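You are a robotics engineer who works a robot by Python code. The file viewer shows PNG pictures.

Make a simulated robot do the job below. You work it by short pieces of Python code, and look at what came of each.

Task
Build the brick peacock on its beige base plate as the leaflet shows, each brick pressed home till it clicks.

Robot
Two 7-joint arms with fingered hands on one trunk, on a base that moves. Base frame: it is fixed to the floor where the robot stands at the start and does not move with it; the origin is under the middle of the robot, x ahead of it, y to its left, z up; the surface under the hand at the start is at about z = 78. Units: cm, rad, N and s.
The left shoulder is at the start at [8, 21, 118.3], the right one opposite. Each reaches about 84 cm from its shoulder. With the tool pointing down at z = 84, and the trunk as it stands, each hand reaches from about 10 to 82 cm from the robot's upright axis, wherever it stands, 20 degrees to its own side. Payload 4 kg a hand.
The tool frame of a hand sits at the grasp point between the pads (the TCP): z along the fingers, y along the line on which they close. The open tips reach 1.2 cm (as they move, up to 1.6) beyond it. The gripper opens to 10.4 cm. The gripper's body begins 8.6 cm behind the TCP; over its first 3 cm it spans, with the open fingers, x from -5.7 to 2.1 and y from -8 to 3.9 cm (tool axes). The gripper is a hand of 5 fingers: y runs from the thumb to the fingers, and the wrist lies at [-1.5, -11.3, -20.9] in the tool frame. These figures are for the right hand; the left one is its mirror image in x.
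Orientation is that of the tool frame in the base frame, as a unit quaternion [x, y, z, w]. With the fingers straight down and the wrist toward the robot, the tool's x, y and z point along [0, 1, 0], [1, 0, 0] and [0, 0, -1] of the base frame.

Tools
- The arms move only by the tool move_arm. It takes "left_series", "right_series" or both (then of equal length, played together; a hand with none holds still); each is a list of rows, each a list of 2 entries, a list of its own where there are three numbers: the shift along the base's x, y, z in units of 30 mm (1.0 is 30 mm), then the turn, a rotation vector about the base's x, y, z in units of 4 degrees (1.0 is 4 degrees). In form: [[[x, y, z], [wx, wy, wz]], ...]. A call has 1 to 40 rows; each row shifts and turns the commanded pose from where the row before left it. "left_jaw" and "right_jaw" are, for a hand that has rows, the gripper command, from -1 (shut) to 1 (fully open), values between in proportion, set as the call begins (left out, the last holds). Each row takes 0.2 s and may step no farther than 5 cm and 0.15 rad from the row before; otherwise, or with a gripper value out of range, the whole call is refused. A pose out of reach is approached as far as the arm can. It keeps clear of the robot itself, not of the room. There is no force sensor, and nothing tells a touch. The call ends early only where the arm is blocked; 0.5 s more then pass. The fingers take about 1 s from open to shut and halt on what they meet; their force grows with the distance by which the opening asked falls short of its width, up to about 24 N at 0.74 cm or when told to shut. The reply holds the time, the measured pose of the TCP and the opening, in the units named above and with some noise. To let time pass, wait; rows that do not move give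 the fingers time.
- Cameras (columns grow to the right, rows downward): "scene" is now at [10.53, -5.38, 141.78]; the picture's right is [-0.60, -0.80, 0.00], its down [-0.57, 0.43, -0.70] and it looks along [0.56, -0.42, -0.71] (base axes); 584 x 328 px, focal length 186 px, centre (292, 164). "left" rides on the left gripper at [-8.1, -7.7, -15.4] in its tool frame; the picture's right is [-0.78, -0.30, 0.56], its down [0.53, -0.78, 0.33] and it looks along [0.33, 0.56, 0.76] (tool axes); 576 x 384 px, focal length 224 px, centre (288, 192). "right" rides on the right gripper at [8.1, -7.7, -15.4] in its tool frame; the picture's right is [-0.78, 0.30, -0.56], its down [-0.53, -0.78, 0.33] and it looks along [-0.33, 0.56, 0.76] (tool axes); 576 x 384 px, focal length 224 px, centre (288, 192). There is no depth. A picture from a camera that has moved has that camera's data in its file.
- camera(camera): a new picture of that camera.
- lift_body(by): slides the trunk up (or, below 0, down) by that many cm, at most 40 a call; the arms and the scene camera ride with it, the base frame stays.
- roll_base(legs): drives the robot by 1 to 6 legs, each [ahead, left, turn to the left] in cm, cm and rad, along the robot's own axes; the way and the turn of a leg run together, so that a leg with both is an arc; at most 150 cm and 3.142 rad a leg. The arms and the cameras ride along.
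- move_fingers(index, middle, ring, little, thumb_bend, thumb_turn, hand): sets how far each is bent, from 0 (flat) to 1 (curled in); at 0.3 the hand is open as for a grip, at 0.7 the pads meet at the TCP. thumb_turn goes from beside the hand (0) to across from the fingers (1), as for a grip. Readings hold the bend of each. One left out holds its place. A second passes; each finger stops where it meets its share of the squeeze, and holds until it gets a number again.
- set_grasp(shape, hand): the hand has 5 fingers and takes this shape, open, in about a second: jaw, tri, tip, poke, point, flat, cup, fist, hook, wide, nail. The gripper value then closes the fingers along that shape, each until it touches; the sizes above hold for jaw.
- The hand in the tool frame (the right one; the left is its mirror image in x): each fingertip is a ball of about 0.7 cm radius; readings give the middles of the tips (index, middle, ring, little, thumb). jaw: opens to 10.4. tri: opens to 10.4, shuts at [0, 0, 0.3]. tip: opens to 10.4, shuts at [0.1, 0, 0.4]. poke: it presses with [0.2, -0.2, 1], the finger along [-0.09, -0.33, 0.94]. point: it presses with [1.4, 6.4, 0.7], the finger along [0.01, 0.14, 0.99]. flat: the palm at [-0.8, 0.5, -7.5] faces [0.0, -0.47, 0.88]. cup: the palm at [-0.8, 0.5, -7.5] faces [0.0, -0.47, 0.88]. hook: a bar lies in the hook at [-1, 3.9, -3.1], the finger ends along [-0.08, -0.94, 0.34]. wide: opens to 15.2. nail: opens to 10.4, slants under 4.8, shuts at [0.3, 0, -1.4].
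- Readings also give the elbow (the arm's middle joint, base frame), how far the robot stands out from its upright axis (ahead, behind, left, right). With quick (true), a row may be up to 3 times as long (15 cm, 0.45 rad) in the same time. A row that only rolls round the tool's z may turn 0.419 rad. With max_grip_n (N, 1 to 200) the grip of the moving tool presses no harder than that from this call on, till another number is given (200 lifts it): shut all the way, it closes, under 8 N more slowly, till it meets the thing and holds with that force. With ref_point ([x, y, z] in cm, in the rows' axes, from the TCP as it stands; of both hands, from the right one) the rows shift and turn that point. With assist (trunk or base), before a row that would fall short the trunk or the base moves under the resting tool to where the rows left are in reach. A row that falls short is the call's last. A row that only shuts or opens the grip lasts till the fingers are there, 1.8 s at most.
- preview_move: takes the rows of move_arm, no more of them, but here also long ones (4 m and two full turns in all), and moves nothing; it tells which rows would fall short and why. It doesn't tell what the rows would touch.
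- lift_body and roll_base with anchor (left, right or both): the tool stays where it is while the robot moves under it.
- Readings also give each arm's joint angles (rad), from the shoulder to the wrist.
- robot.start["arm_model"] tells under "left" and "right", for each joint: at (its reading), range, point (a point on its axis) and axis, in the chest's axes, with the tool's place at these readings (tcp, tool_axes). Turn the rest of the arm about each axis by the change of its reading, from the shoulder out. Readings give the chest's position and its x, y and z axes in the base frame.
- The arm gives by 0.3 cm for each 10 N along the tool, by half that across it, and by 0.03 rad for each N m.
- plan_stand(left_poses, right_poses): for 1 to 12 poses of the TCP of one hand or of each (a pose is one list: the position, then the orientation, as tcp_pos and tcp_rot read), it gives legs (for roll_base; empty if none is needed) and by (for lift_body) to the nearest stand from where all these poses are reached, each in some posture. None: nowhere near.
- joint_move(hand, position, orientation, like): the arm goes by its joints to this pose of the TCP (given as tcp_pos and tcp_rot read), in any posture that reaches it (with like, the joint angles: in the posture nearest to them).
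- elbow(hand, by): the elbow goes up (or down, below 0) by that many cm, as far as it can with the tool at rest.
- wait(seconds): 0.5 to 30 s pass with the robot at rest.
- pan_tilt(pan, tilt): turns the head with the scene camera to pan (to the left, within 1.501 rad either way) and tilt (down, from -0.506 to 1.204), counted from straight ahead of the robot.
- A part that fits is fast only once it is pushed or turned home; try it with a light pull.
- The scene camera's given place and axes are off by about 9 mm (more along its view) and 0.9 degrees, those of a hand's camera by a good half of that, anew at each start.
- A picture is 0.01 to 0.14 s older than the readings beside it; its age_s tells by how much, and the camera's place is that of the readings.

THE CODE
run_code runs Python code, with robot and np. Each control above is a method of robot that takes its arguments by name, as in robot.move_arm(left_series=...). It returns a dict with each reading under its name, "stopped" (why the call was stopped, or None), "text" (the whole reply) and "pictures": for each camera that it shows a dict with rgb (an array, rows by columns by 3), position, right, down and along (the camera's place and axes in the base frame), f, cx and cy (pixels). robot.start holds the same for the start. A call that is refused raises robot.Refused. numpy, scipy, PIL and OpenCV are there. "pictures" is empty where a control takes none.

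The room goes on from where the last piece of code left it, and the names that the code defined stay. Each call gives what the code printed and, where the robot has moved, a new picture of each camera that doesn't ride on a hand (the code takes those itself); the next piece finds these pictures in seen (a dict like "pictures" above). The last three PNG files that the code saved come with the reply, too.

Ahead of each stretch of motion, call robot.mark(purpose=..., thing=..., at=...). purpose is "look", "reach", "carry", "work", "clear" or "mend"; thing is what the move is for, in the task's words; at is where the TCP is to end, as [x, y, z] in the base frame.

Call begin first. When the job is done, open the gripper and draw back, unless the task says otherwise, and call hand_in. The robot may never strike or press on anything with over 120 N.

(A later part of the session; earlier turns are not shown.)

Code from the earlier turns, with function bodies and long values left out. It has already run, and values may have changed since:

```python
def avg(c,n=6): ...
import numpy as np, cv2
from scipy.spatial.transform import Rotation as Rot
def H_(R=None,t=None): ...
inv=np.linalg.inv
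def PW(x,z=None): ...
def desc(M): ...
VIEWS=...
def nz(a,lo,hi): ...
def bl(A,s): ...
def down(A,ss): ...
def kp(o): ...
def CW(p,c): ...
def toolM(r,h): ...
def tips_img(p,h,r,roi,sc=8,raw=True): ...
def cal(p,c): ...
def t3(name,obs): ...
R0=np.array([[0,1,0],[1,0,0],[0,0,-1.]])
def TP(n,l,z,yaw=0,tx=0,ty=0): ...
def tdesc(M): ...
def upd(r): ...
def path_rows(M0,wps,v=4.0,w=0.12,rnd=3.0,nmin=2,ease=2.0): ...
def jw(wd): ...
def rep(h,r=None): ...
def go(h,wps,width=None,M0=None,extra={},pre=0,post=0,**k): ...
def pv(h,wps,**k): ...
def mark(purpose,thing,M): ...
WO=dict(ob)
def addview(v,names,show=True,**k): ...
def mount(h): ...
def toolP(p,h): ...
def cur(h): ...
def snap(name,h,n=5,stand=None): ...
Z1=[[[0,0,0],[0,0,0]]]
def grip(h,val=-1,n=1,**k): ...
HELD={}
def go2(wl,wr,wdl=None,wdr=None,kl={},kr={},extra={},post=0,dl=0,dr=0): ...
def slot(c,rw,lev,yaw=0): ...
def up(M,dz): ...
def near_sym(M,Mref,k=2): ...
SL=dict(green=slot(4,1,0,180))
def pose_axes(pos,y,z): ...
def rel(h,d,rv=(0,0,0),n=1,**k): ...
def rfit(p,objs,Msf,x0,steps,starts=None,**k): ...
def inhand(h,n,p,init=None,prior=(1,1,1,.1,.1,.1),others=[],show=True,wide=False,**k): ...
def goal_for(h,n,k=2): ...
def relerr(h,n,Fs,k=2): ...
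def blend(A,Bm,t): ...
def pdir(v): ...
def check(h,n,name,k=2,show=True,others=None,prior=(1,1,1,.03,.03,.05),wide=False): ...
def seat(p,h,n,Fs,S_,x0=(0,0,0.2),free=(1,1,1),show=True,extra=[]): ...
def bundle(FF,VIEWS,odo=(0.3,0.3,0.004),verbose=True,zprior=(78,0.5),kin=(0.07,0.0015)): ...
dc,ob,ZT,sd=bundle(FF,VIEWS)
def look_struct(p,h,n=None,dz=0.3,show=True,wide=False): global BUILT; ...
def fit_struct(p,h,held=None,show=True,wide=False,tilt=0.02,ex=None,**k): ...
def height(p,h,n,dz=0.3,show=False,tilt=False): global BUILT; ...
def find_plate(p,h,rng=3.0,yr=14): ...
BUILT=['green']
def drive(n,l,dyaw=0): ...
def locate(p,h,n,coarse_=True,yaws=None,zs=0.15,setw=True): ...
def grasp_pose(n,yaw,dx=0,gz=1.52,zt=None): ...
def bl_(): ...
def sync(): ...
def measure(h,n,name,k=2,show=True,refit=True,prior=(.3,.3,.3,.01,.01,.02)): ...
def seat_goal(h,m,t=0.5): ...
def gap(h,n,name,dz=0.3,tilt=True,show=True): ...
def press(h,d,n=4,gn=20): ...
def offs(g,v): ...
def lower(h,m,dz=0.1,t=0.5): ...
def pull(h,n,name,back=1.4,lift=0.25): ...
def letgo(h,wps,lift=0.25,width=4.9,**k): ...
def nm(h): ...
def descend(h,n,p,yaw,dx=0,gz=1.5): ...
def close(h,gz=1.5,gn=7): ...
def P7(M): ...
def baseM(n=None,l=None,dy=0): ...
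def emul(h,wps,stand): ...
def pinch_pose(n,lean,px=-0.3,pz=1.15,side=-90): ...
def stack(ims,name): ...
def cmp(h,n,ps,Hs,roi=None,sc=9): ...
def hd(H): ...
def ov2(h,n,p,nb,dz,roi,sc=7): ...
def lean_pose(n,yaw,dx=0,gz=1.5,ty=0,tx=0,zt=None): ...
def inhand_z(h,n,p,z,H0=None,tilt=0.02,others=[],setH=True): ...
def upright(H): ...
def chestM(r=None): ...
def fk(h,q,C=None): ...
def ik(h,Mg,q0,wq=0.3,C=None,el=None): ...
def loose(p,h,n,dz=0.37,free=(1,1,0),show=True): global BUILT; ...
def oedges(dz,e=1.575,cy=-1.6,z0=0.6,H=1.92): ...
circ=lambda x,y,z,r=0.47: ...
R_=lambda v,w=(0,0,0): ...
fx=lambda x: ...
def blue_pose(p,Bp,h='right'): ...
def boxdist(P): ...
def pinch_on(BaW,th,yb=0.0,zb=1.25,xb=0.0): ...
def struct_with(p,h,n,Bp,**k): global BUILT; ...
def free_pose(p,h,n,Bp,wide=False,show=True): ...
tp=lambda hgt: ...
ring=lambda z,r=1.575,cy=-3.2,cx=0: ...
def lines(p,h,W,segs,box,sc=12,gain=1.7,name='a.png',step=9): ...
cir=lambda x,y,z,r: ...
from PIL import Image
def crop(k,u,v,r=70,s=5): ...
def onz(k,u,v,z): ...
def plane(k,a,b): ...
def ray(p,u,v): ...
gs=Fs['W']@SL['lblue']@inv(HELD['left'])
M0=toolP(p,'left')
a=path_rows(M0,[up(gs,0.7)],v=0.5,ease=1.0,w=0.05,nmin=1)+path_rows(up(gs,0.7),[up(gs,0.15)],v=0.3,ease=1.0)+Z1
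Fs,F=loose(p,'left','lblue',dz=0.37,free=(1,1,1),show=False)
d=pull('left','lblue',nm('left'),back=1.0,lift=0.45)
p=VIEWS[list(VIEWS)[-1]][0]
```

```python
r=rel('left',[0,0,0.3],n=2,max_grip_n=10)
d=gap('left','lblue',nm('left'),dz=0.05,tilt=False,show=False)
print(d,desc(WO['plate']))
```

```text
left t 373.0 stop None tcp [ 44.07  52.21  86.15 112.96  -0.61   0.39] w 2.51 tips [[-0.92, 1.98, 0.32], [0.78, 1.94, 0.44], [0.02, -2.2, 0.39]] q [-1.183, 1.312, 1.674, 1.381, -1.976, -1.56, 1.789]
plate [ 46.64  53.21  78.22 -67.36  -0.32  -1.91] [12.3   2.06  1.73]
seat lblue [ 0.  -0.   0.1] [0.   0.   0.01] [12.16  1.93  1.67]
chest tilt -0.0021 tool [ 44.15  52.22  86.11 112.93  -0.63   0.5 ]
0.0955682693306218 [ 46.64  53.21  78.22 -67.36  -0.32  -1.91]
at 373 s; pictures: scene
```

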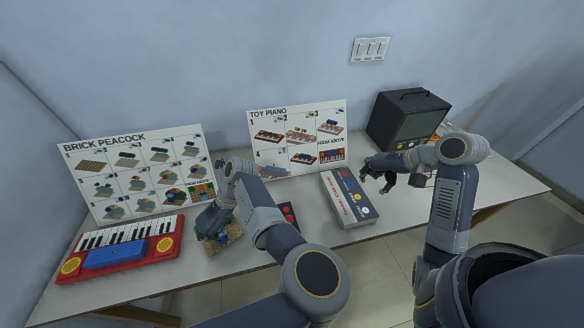

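```python
p=VIEWS[list(VIEWS)[-1]][0]
if 'lblue' not in BUILT: BUILT.append('lblue')
for i in range(2):
    Fs=fit_struct(p,'left',tilt=0.2,ex='lblue',show=(i==1),wide=True);WO['plate']=Fs['W']
F=seat(p,'left','lblue',Fs,SL['lblue'],x0=(0,0,0.05),free=(0,0,1),show=True)
```

```text
plate [ 46.51  53.1   78.3  -66.98  -0.53  -3.14] [9.89 1.97 1.65]
plate [ 46.5   53.09  78.3  -66.96  -0.56  -3.18] [9.82 1.97 1.66]
seat lblue [ 0.   -0.    0.02] [0.   0.   0.01] [11.07  1.69  1.48]
at 373 s; pictures: f.png, h.png
```

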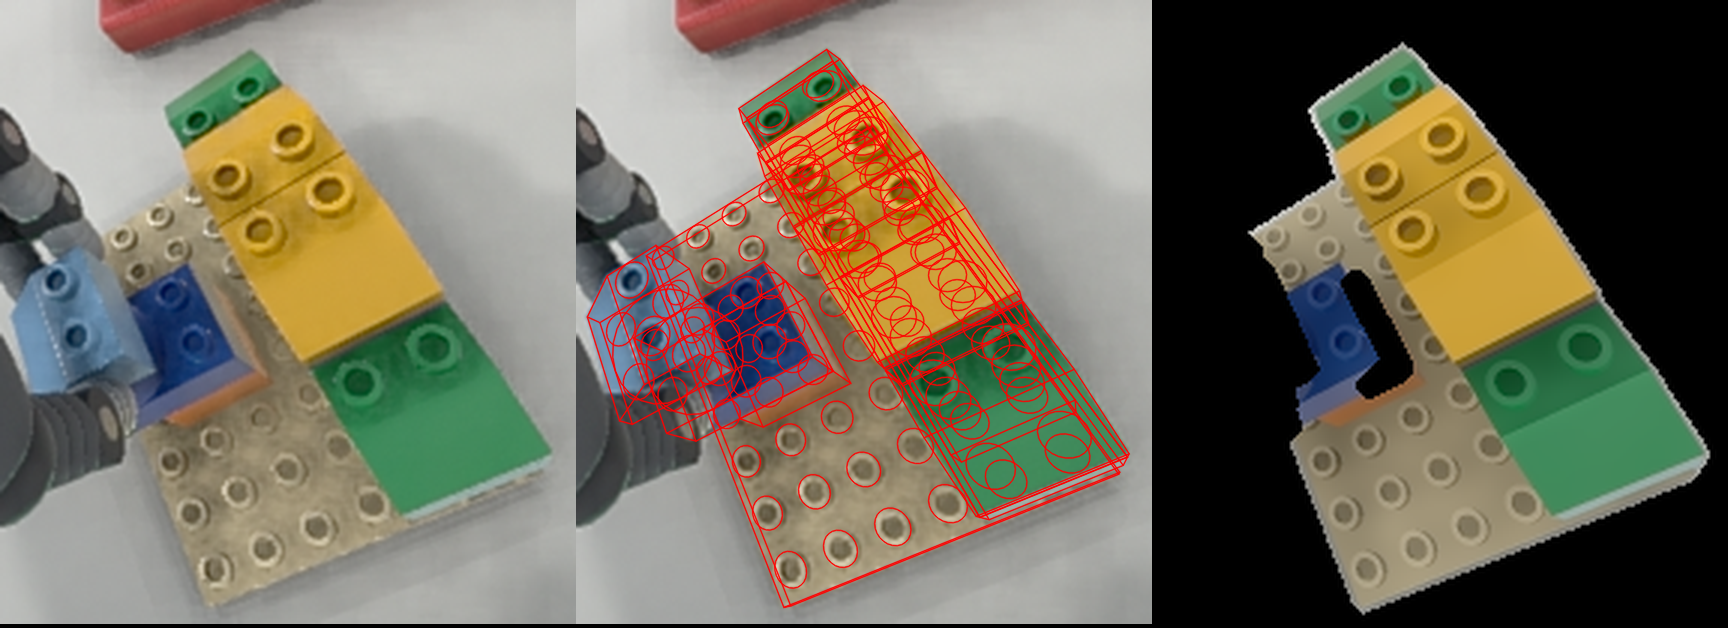

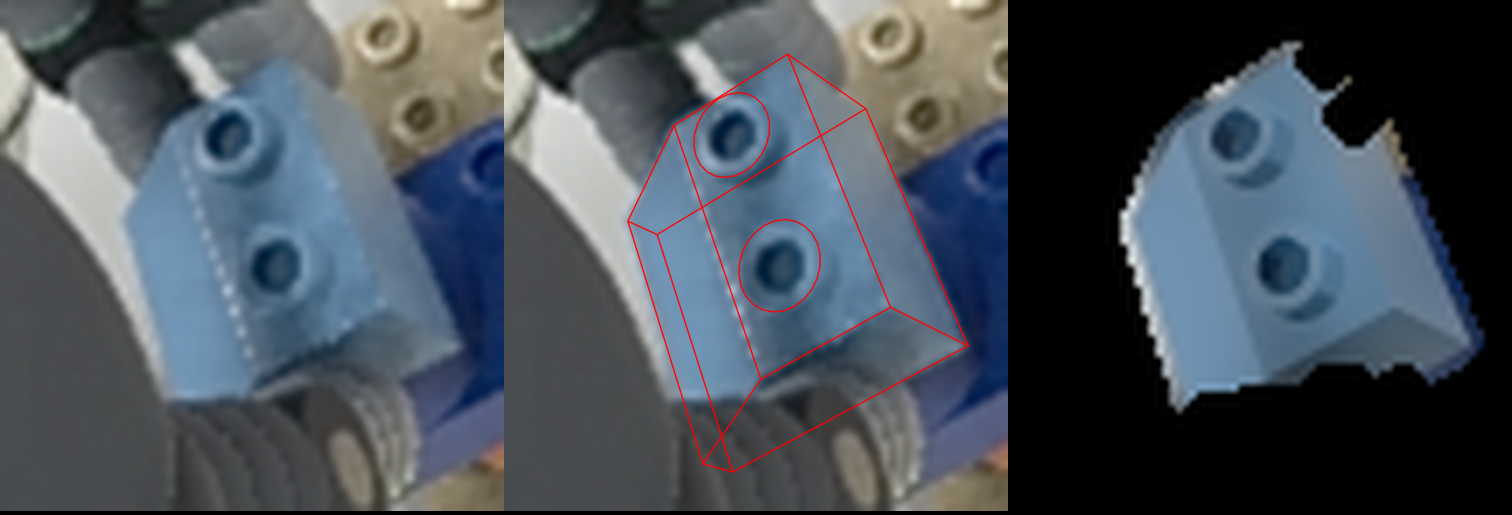

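```python
c=cur('left');E_=TP(35,57,98,55)
mark('clear','light-blue slope brick',E_)
rel('left',[0,0,-0.55],n=2)
c=cur('left')
rows=path_rows(c,[up(c,7),E_],v=3.4,rnd=3.0,w=0.125)
print(robot.preview_move(left_series=rows)['text'][:200])
r=upd(robot.move_arm(left_series=Z1*3+rows,left_jaw=1.0));rep('left')
p=snap(nm('left'),'left')
Image.fromarray(np.clip(np.asarray(p['rgb'],float)*1.2,0,255).astype(np.uint8)).resize((1440,960),Image.LANCZOS).save('a.png')
WO['plate']=PW([46.75,53.3,-66.8],ZT);sync()
Fs=fit_struct(p,'left',wide=True)
```

```text
left t 373.6 stop None tcp [ 44.15  52.11  85.55 113.1   -0.73   0.41] w 2.51 tips [[-0.92, 1.98, 0.32], [0.87, 1.96, 0.41], [0.02, -2.2, 0.39]] q [-1.182, 1.3, 1.679, 1.37, -1.967, -1.555, 1.799]
every row is in reach
left fingertips at the last pose, as now bent (base frame): [[68.3, 8.7, 97.6], [68.1, 10.5, 97.6], [65.7, 11.9, 104.5], [65.5, 13.1, 105.0], [64.0, 9.3, 97.7]]
left t 381.9 stop None tcp [34.86 57.1  98.07 54.86  0.32  0.17] w 9.72 tips [[-0.81, 5.69, 0.25], [0.83, 5.88, 0.37], [-0.1, -5.91, 0.15]] q [-1.71, 1.506, 1.497, 2.295, -1.819, -1.073, 0.422]
plate [ 46.82  53.17  77.98 -66.38  -0.01  -0.14] [9.39 1.73 1.64]
at 383 s; pictures: scene, a.png, f.png
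```

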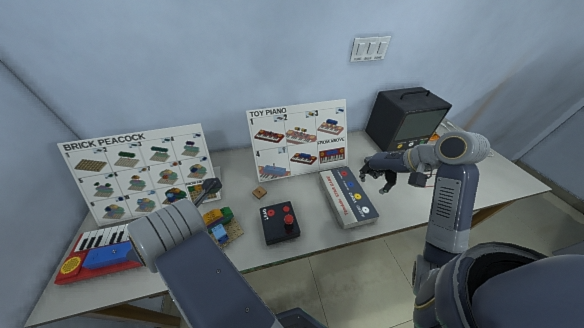

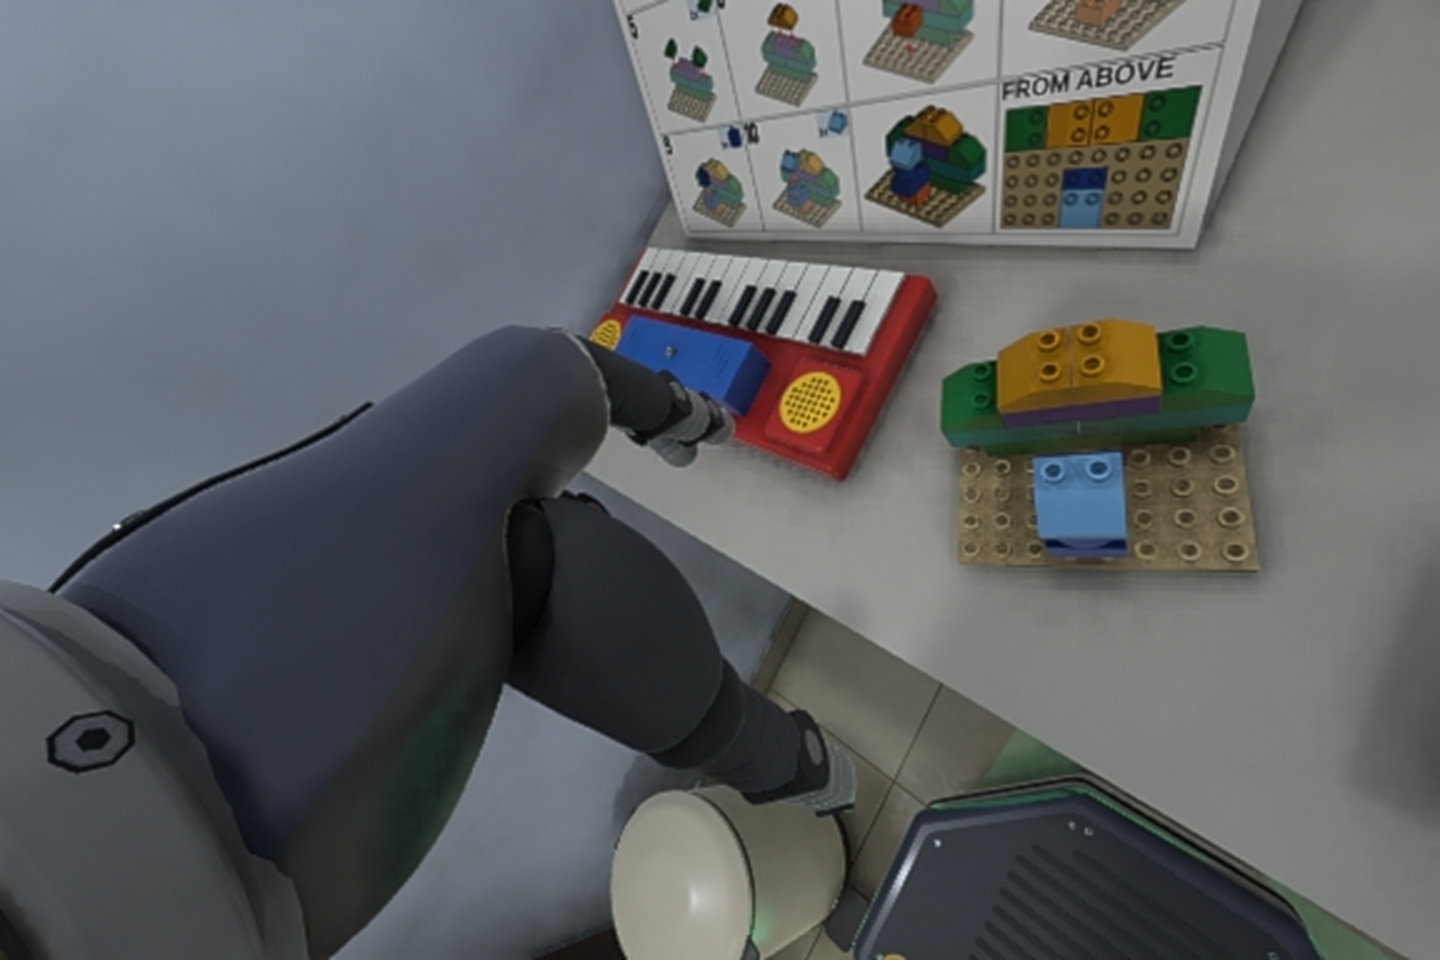

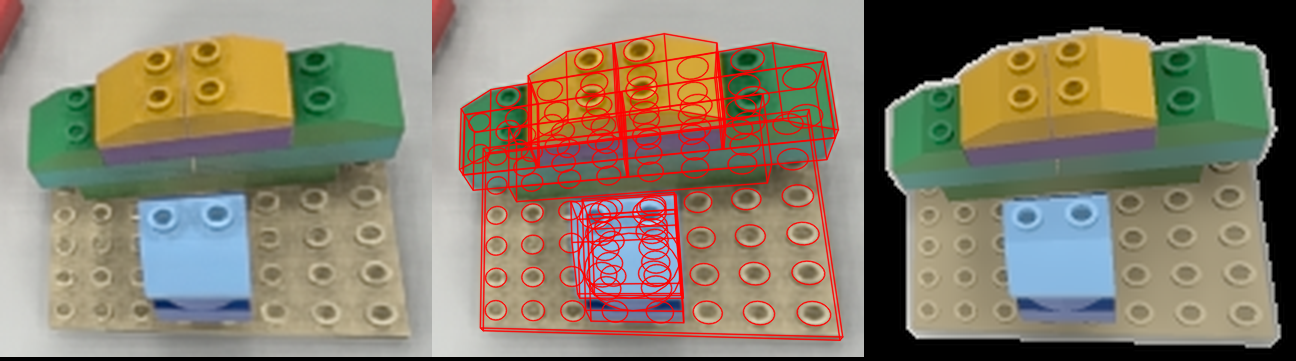

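```python
WO['plate']=Fs['W'];sync()
for n in ['gsA','gsB','yA','yB','lblue','purple','tealA','tealB']:
    try: seat(p,'left',n,Fs,SL[n],x0=(0,0,0.05),free=(0,0,1),show=False)
    except Exception as e: print(n,e)
A_=np.clip(np.asarray(p['rgb'],float)*1.35,0,255).astype(np.uint8)
Image.fromarray(A_[20:105,265:495]).resize((1610,595),Image.LANCZOS).save('a.png')
ps=snap(nm('scene'),'scene') if False else avg('scene',5)
S_=np.clip(np.asarray(ps['rgb'],float)*1.15,0,255).astype(np.uint8)
Image.fromarray(S_[80:300,40:480]).resize((1540,770),Image.LANCZOS).save('b.png')
pr=avg('right',5)
Image.fromarray(np.clip(np.asarray(pr['rgb'],float)*1.2,0,255).astype(np.uint8)).resize((1440,960),Image.LANCZOS).save('c.png')
```

```text
seat gsA [ 0.    0.   -0.01] [0. 0. 0.] [7.56 1.24 3.3 ]
seat gsB [-0.    0.   -0.01] [0. 0. 0.] [6.29 1.05 2.35]
seat yA [ 0.    0.   -0.03] [0. 0. 0.] [6.26 2.43 1.35]
seat yB [-0.   -0.   -0.02] [0. 0. 0.] [7.24 2.68 1.5 ]
seat lblue [-0. -0.  0.] [0. 0. 0.] [8.34 1.22 0.89]
seat purple [-0.    0.    0.07] [0. 0. 0.] [2.98 1.04 0.87]
seat tealA [ 0.   -0.    0.11] [0.   0.   0.01] [5.15 0.83 1.66]
seat tealB [-0.    0.    0.08] [0.   0.   0.01] [4.65 0.86 1.41]
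at 387 s; pictures: a.png, b.png, c.png
```

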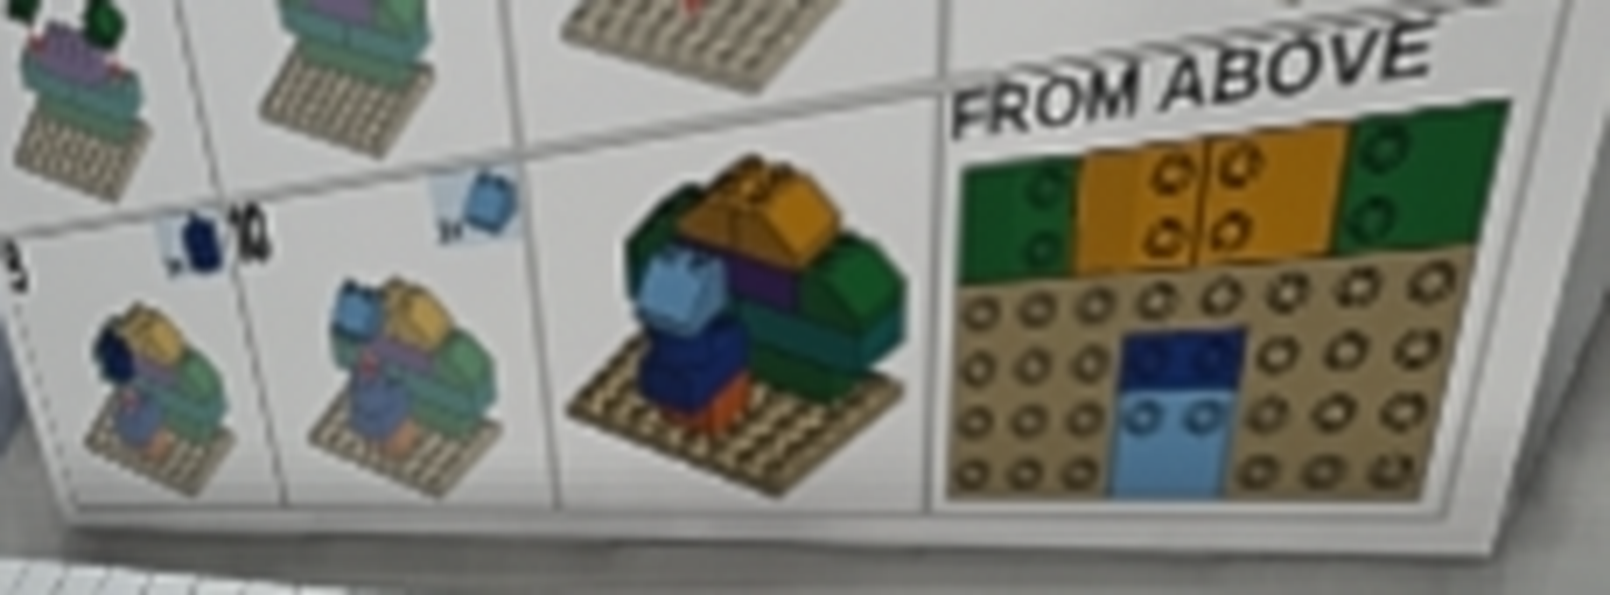

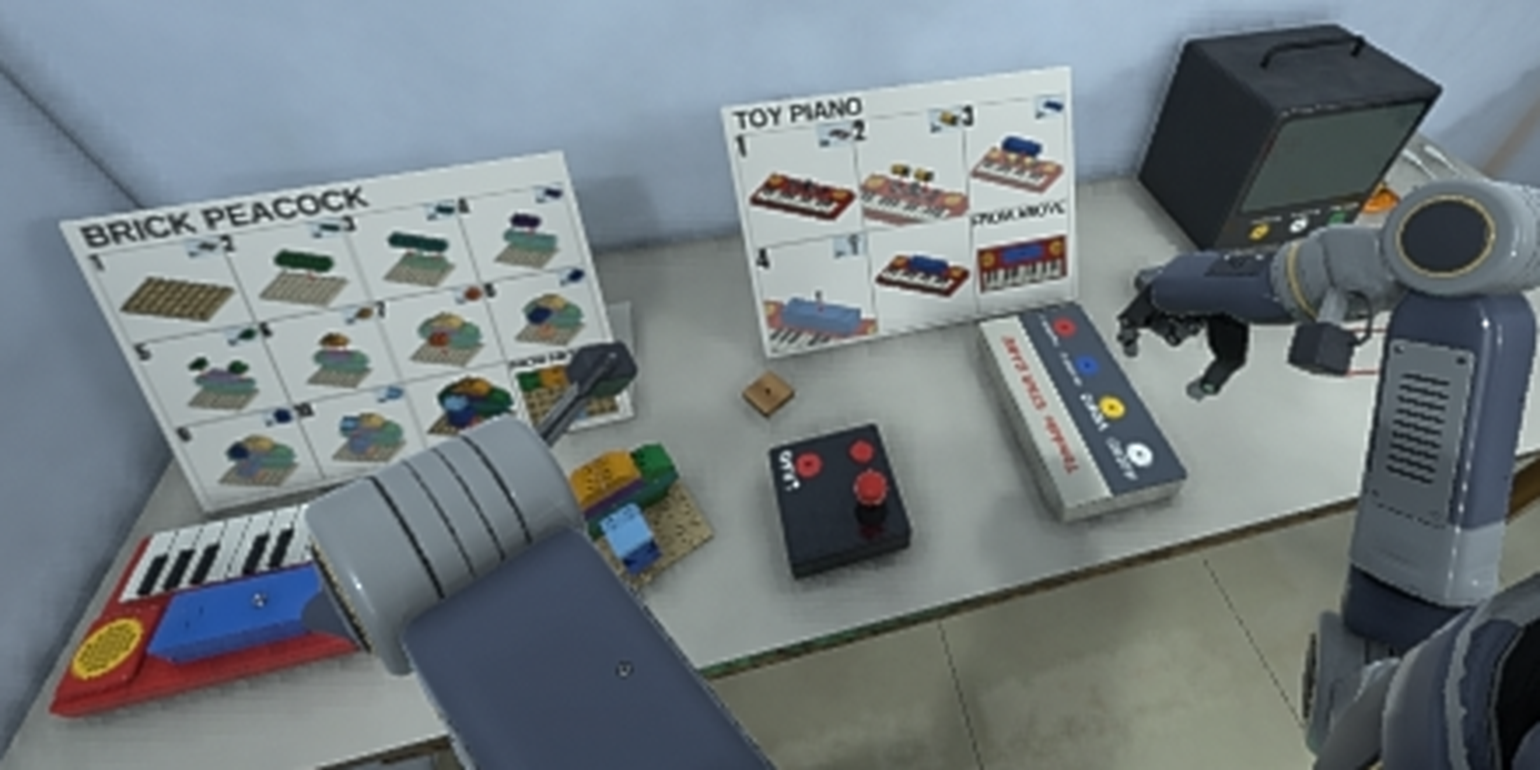

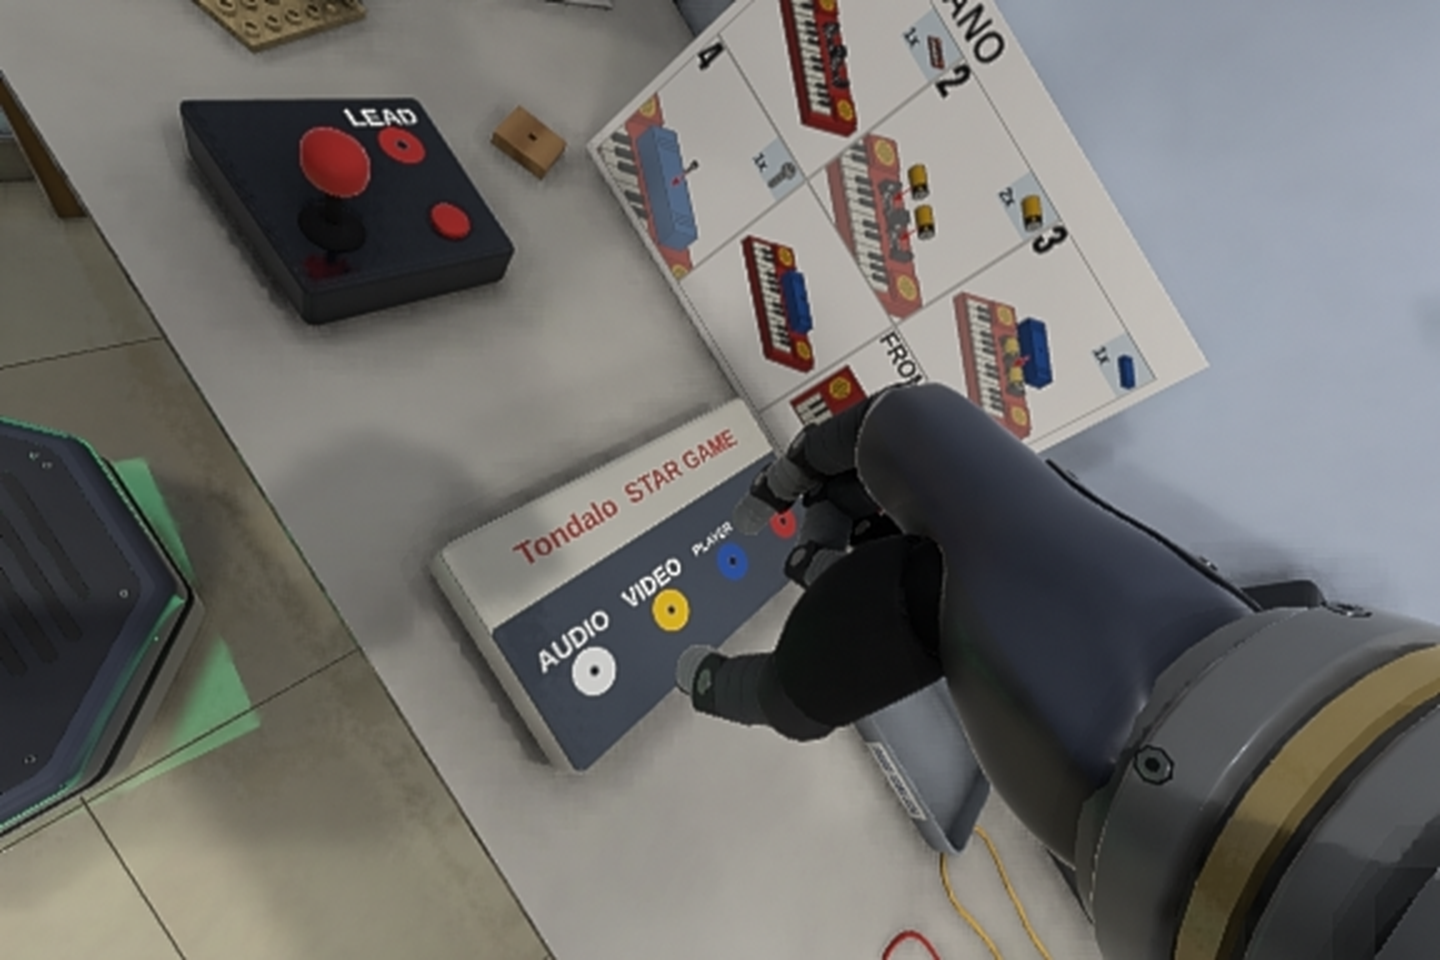

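Request:
hand_in()

```text
Handed in.
```

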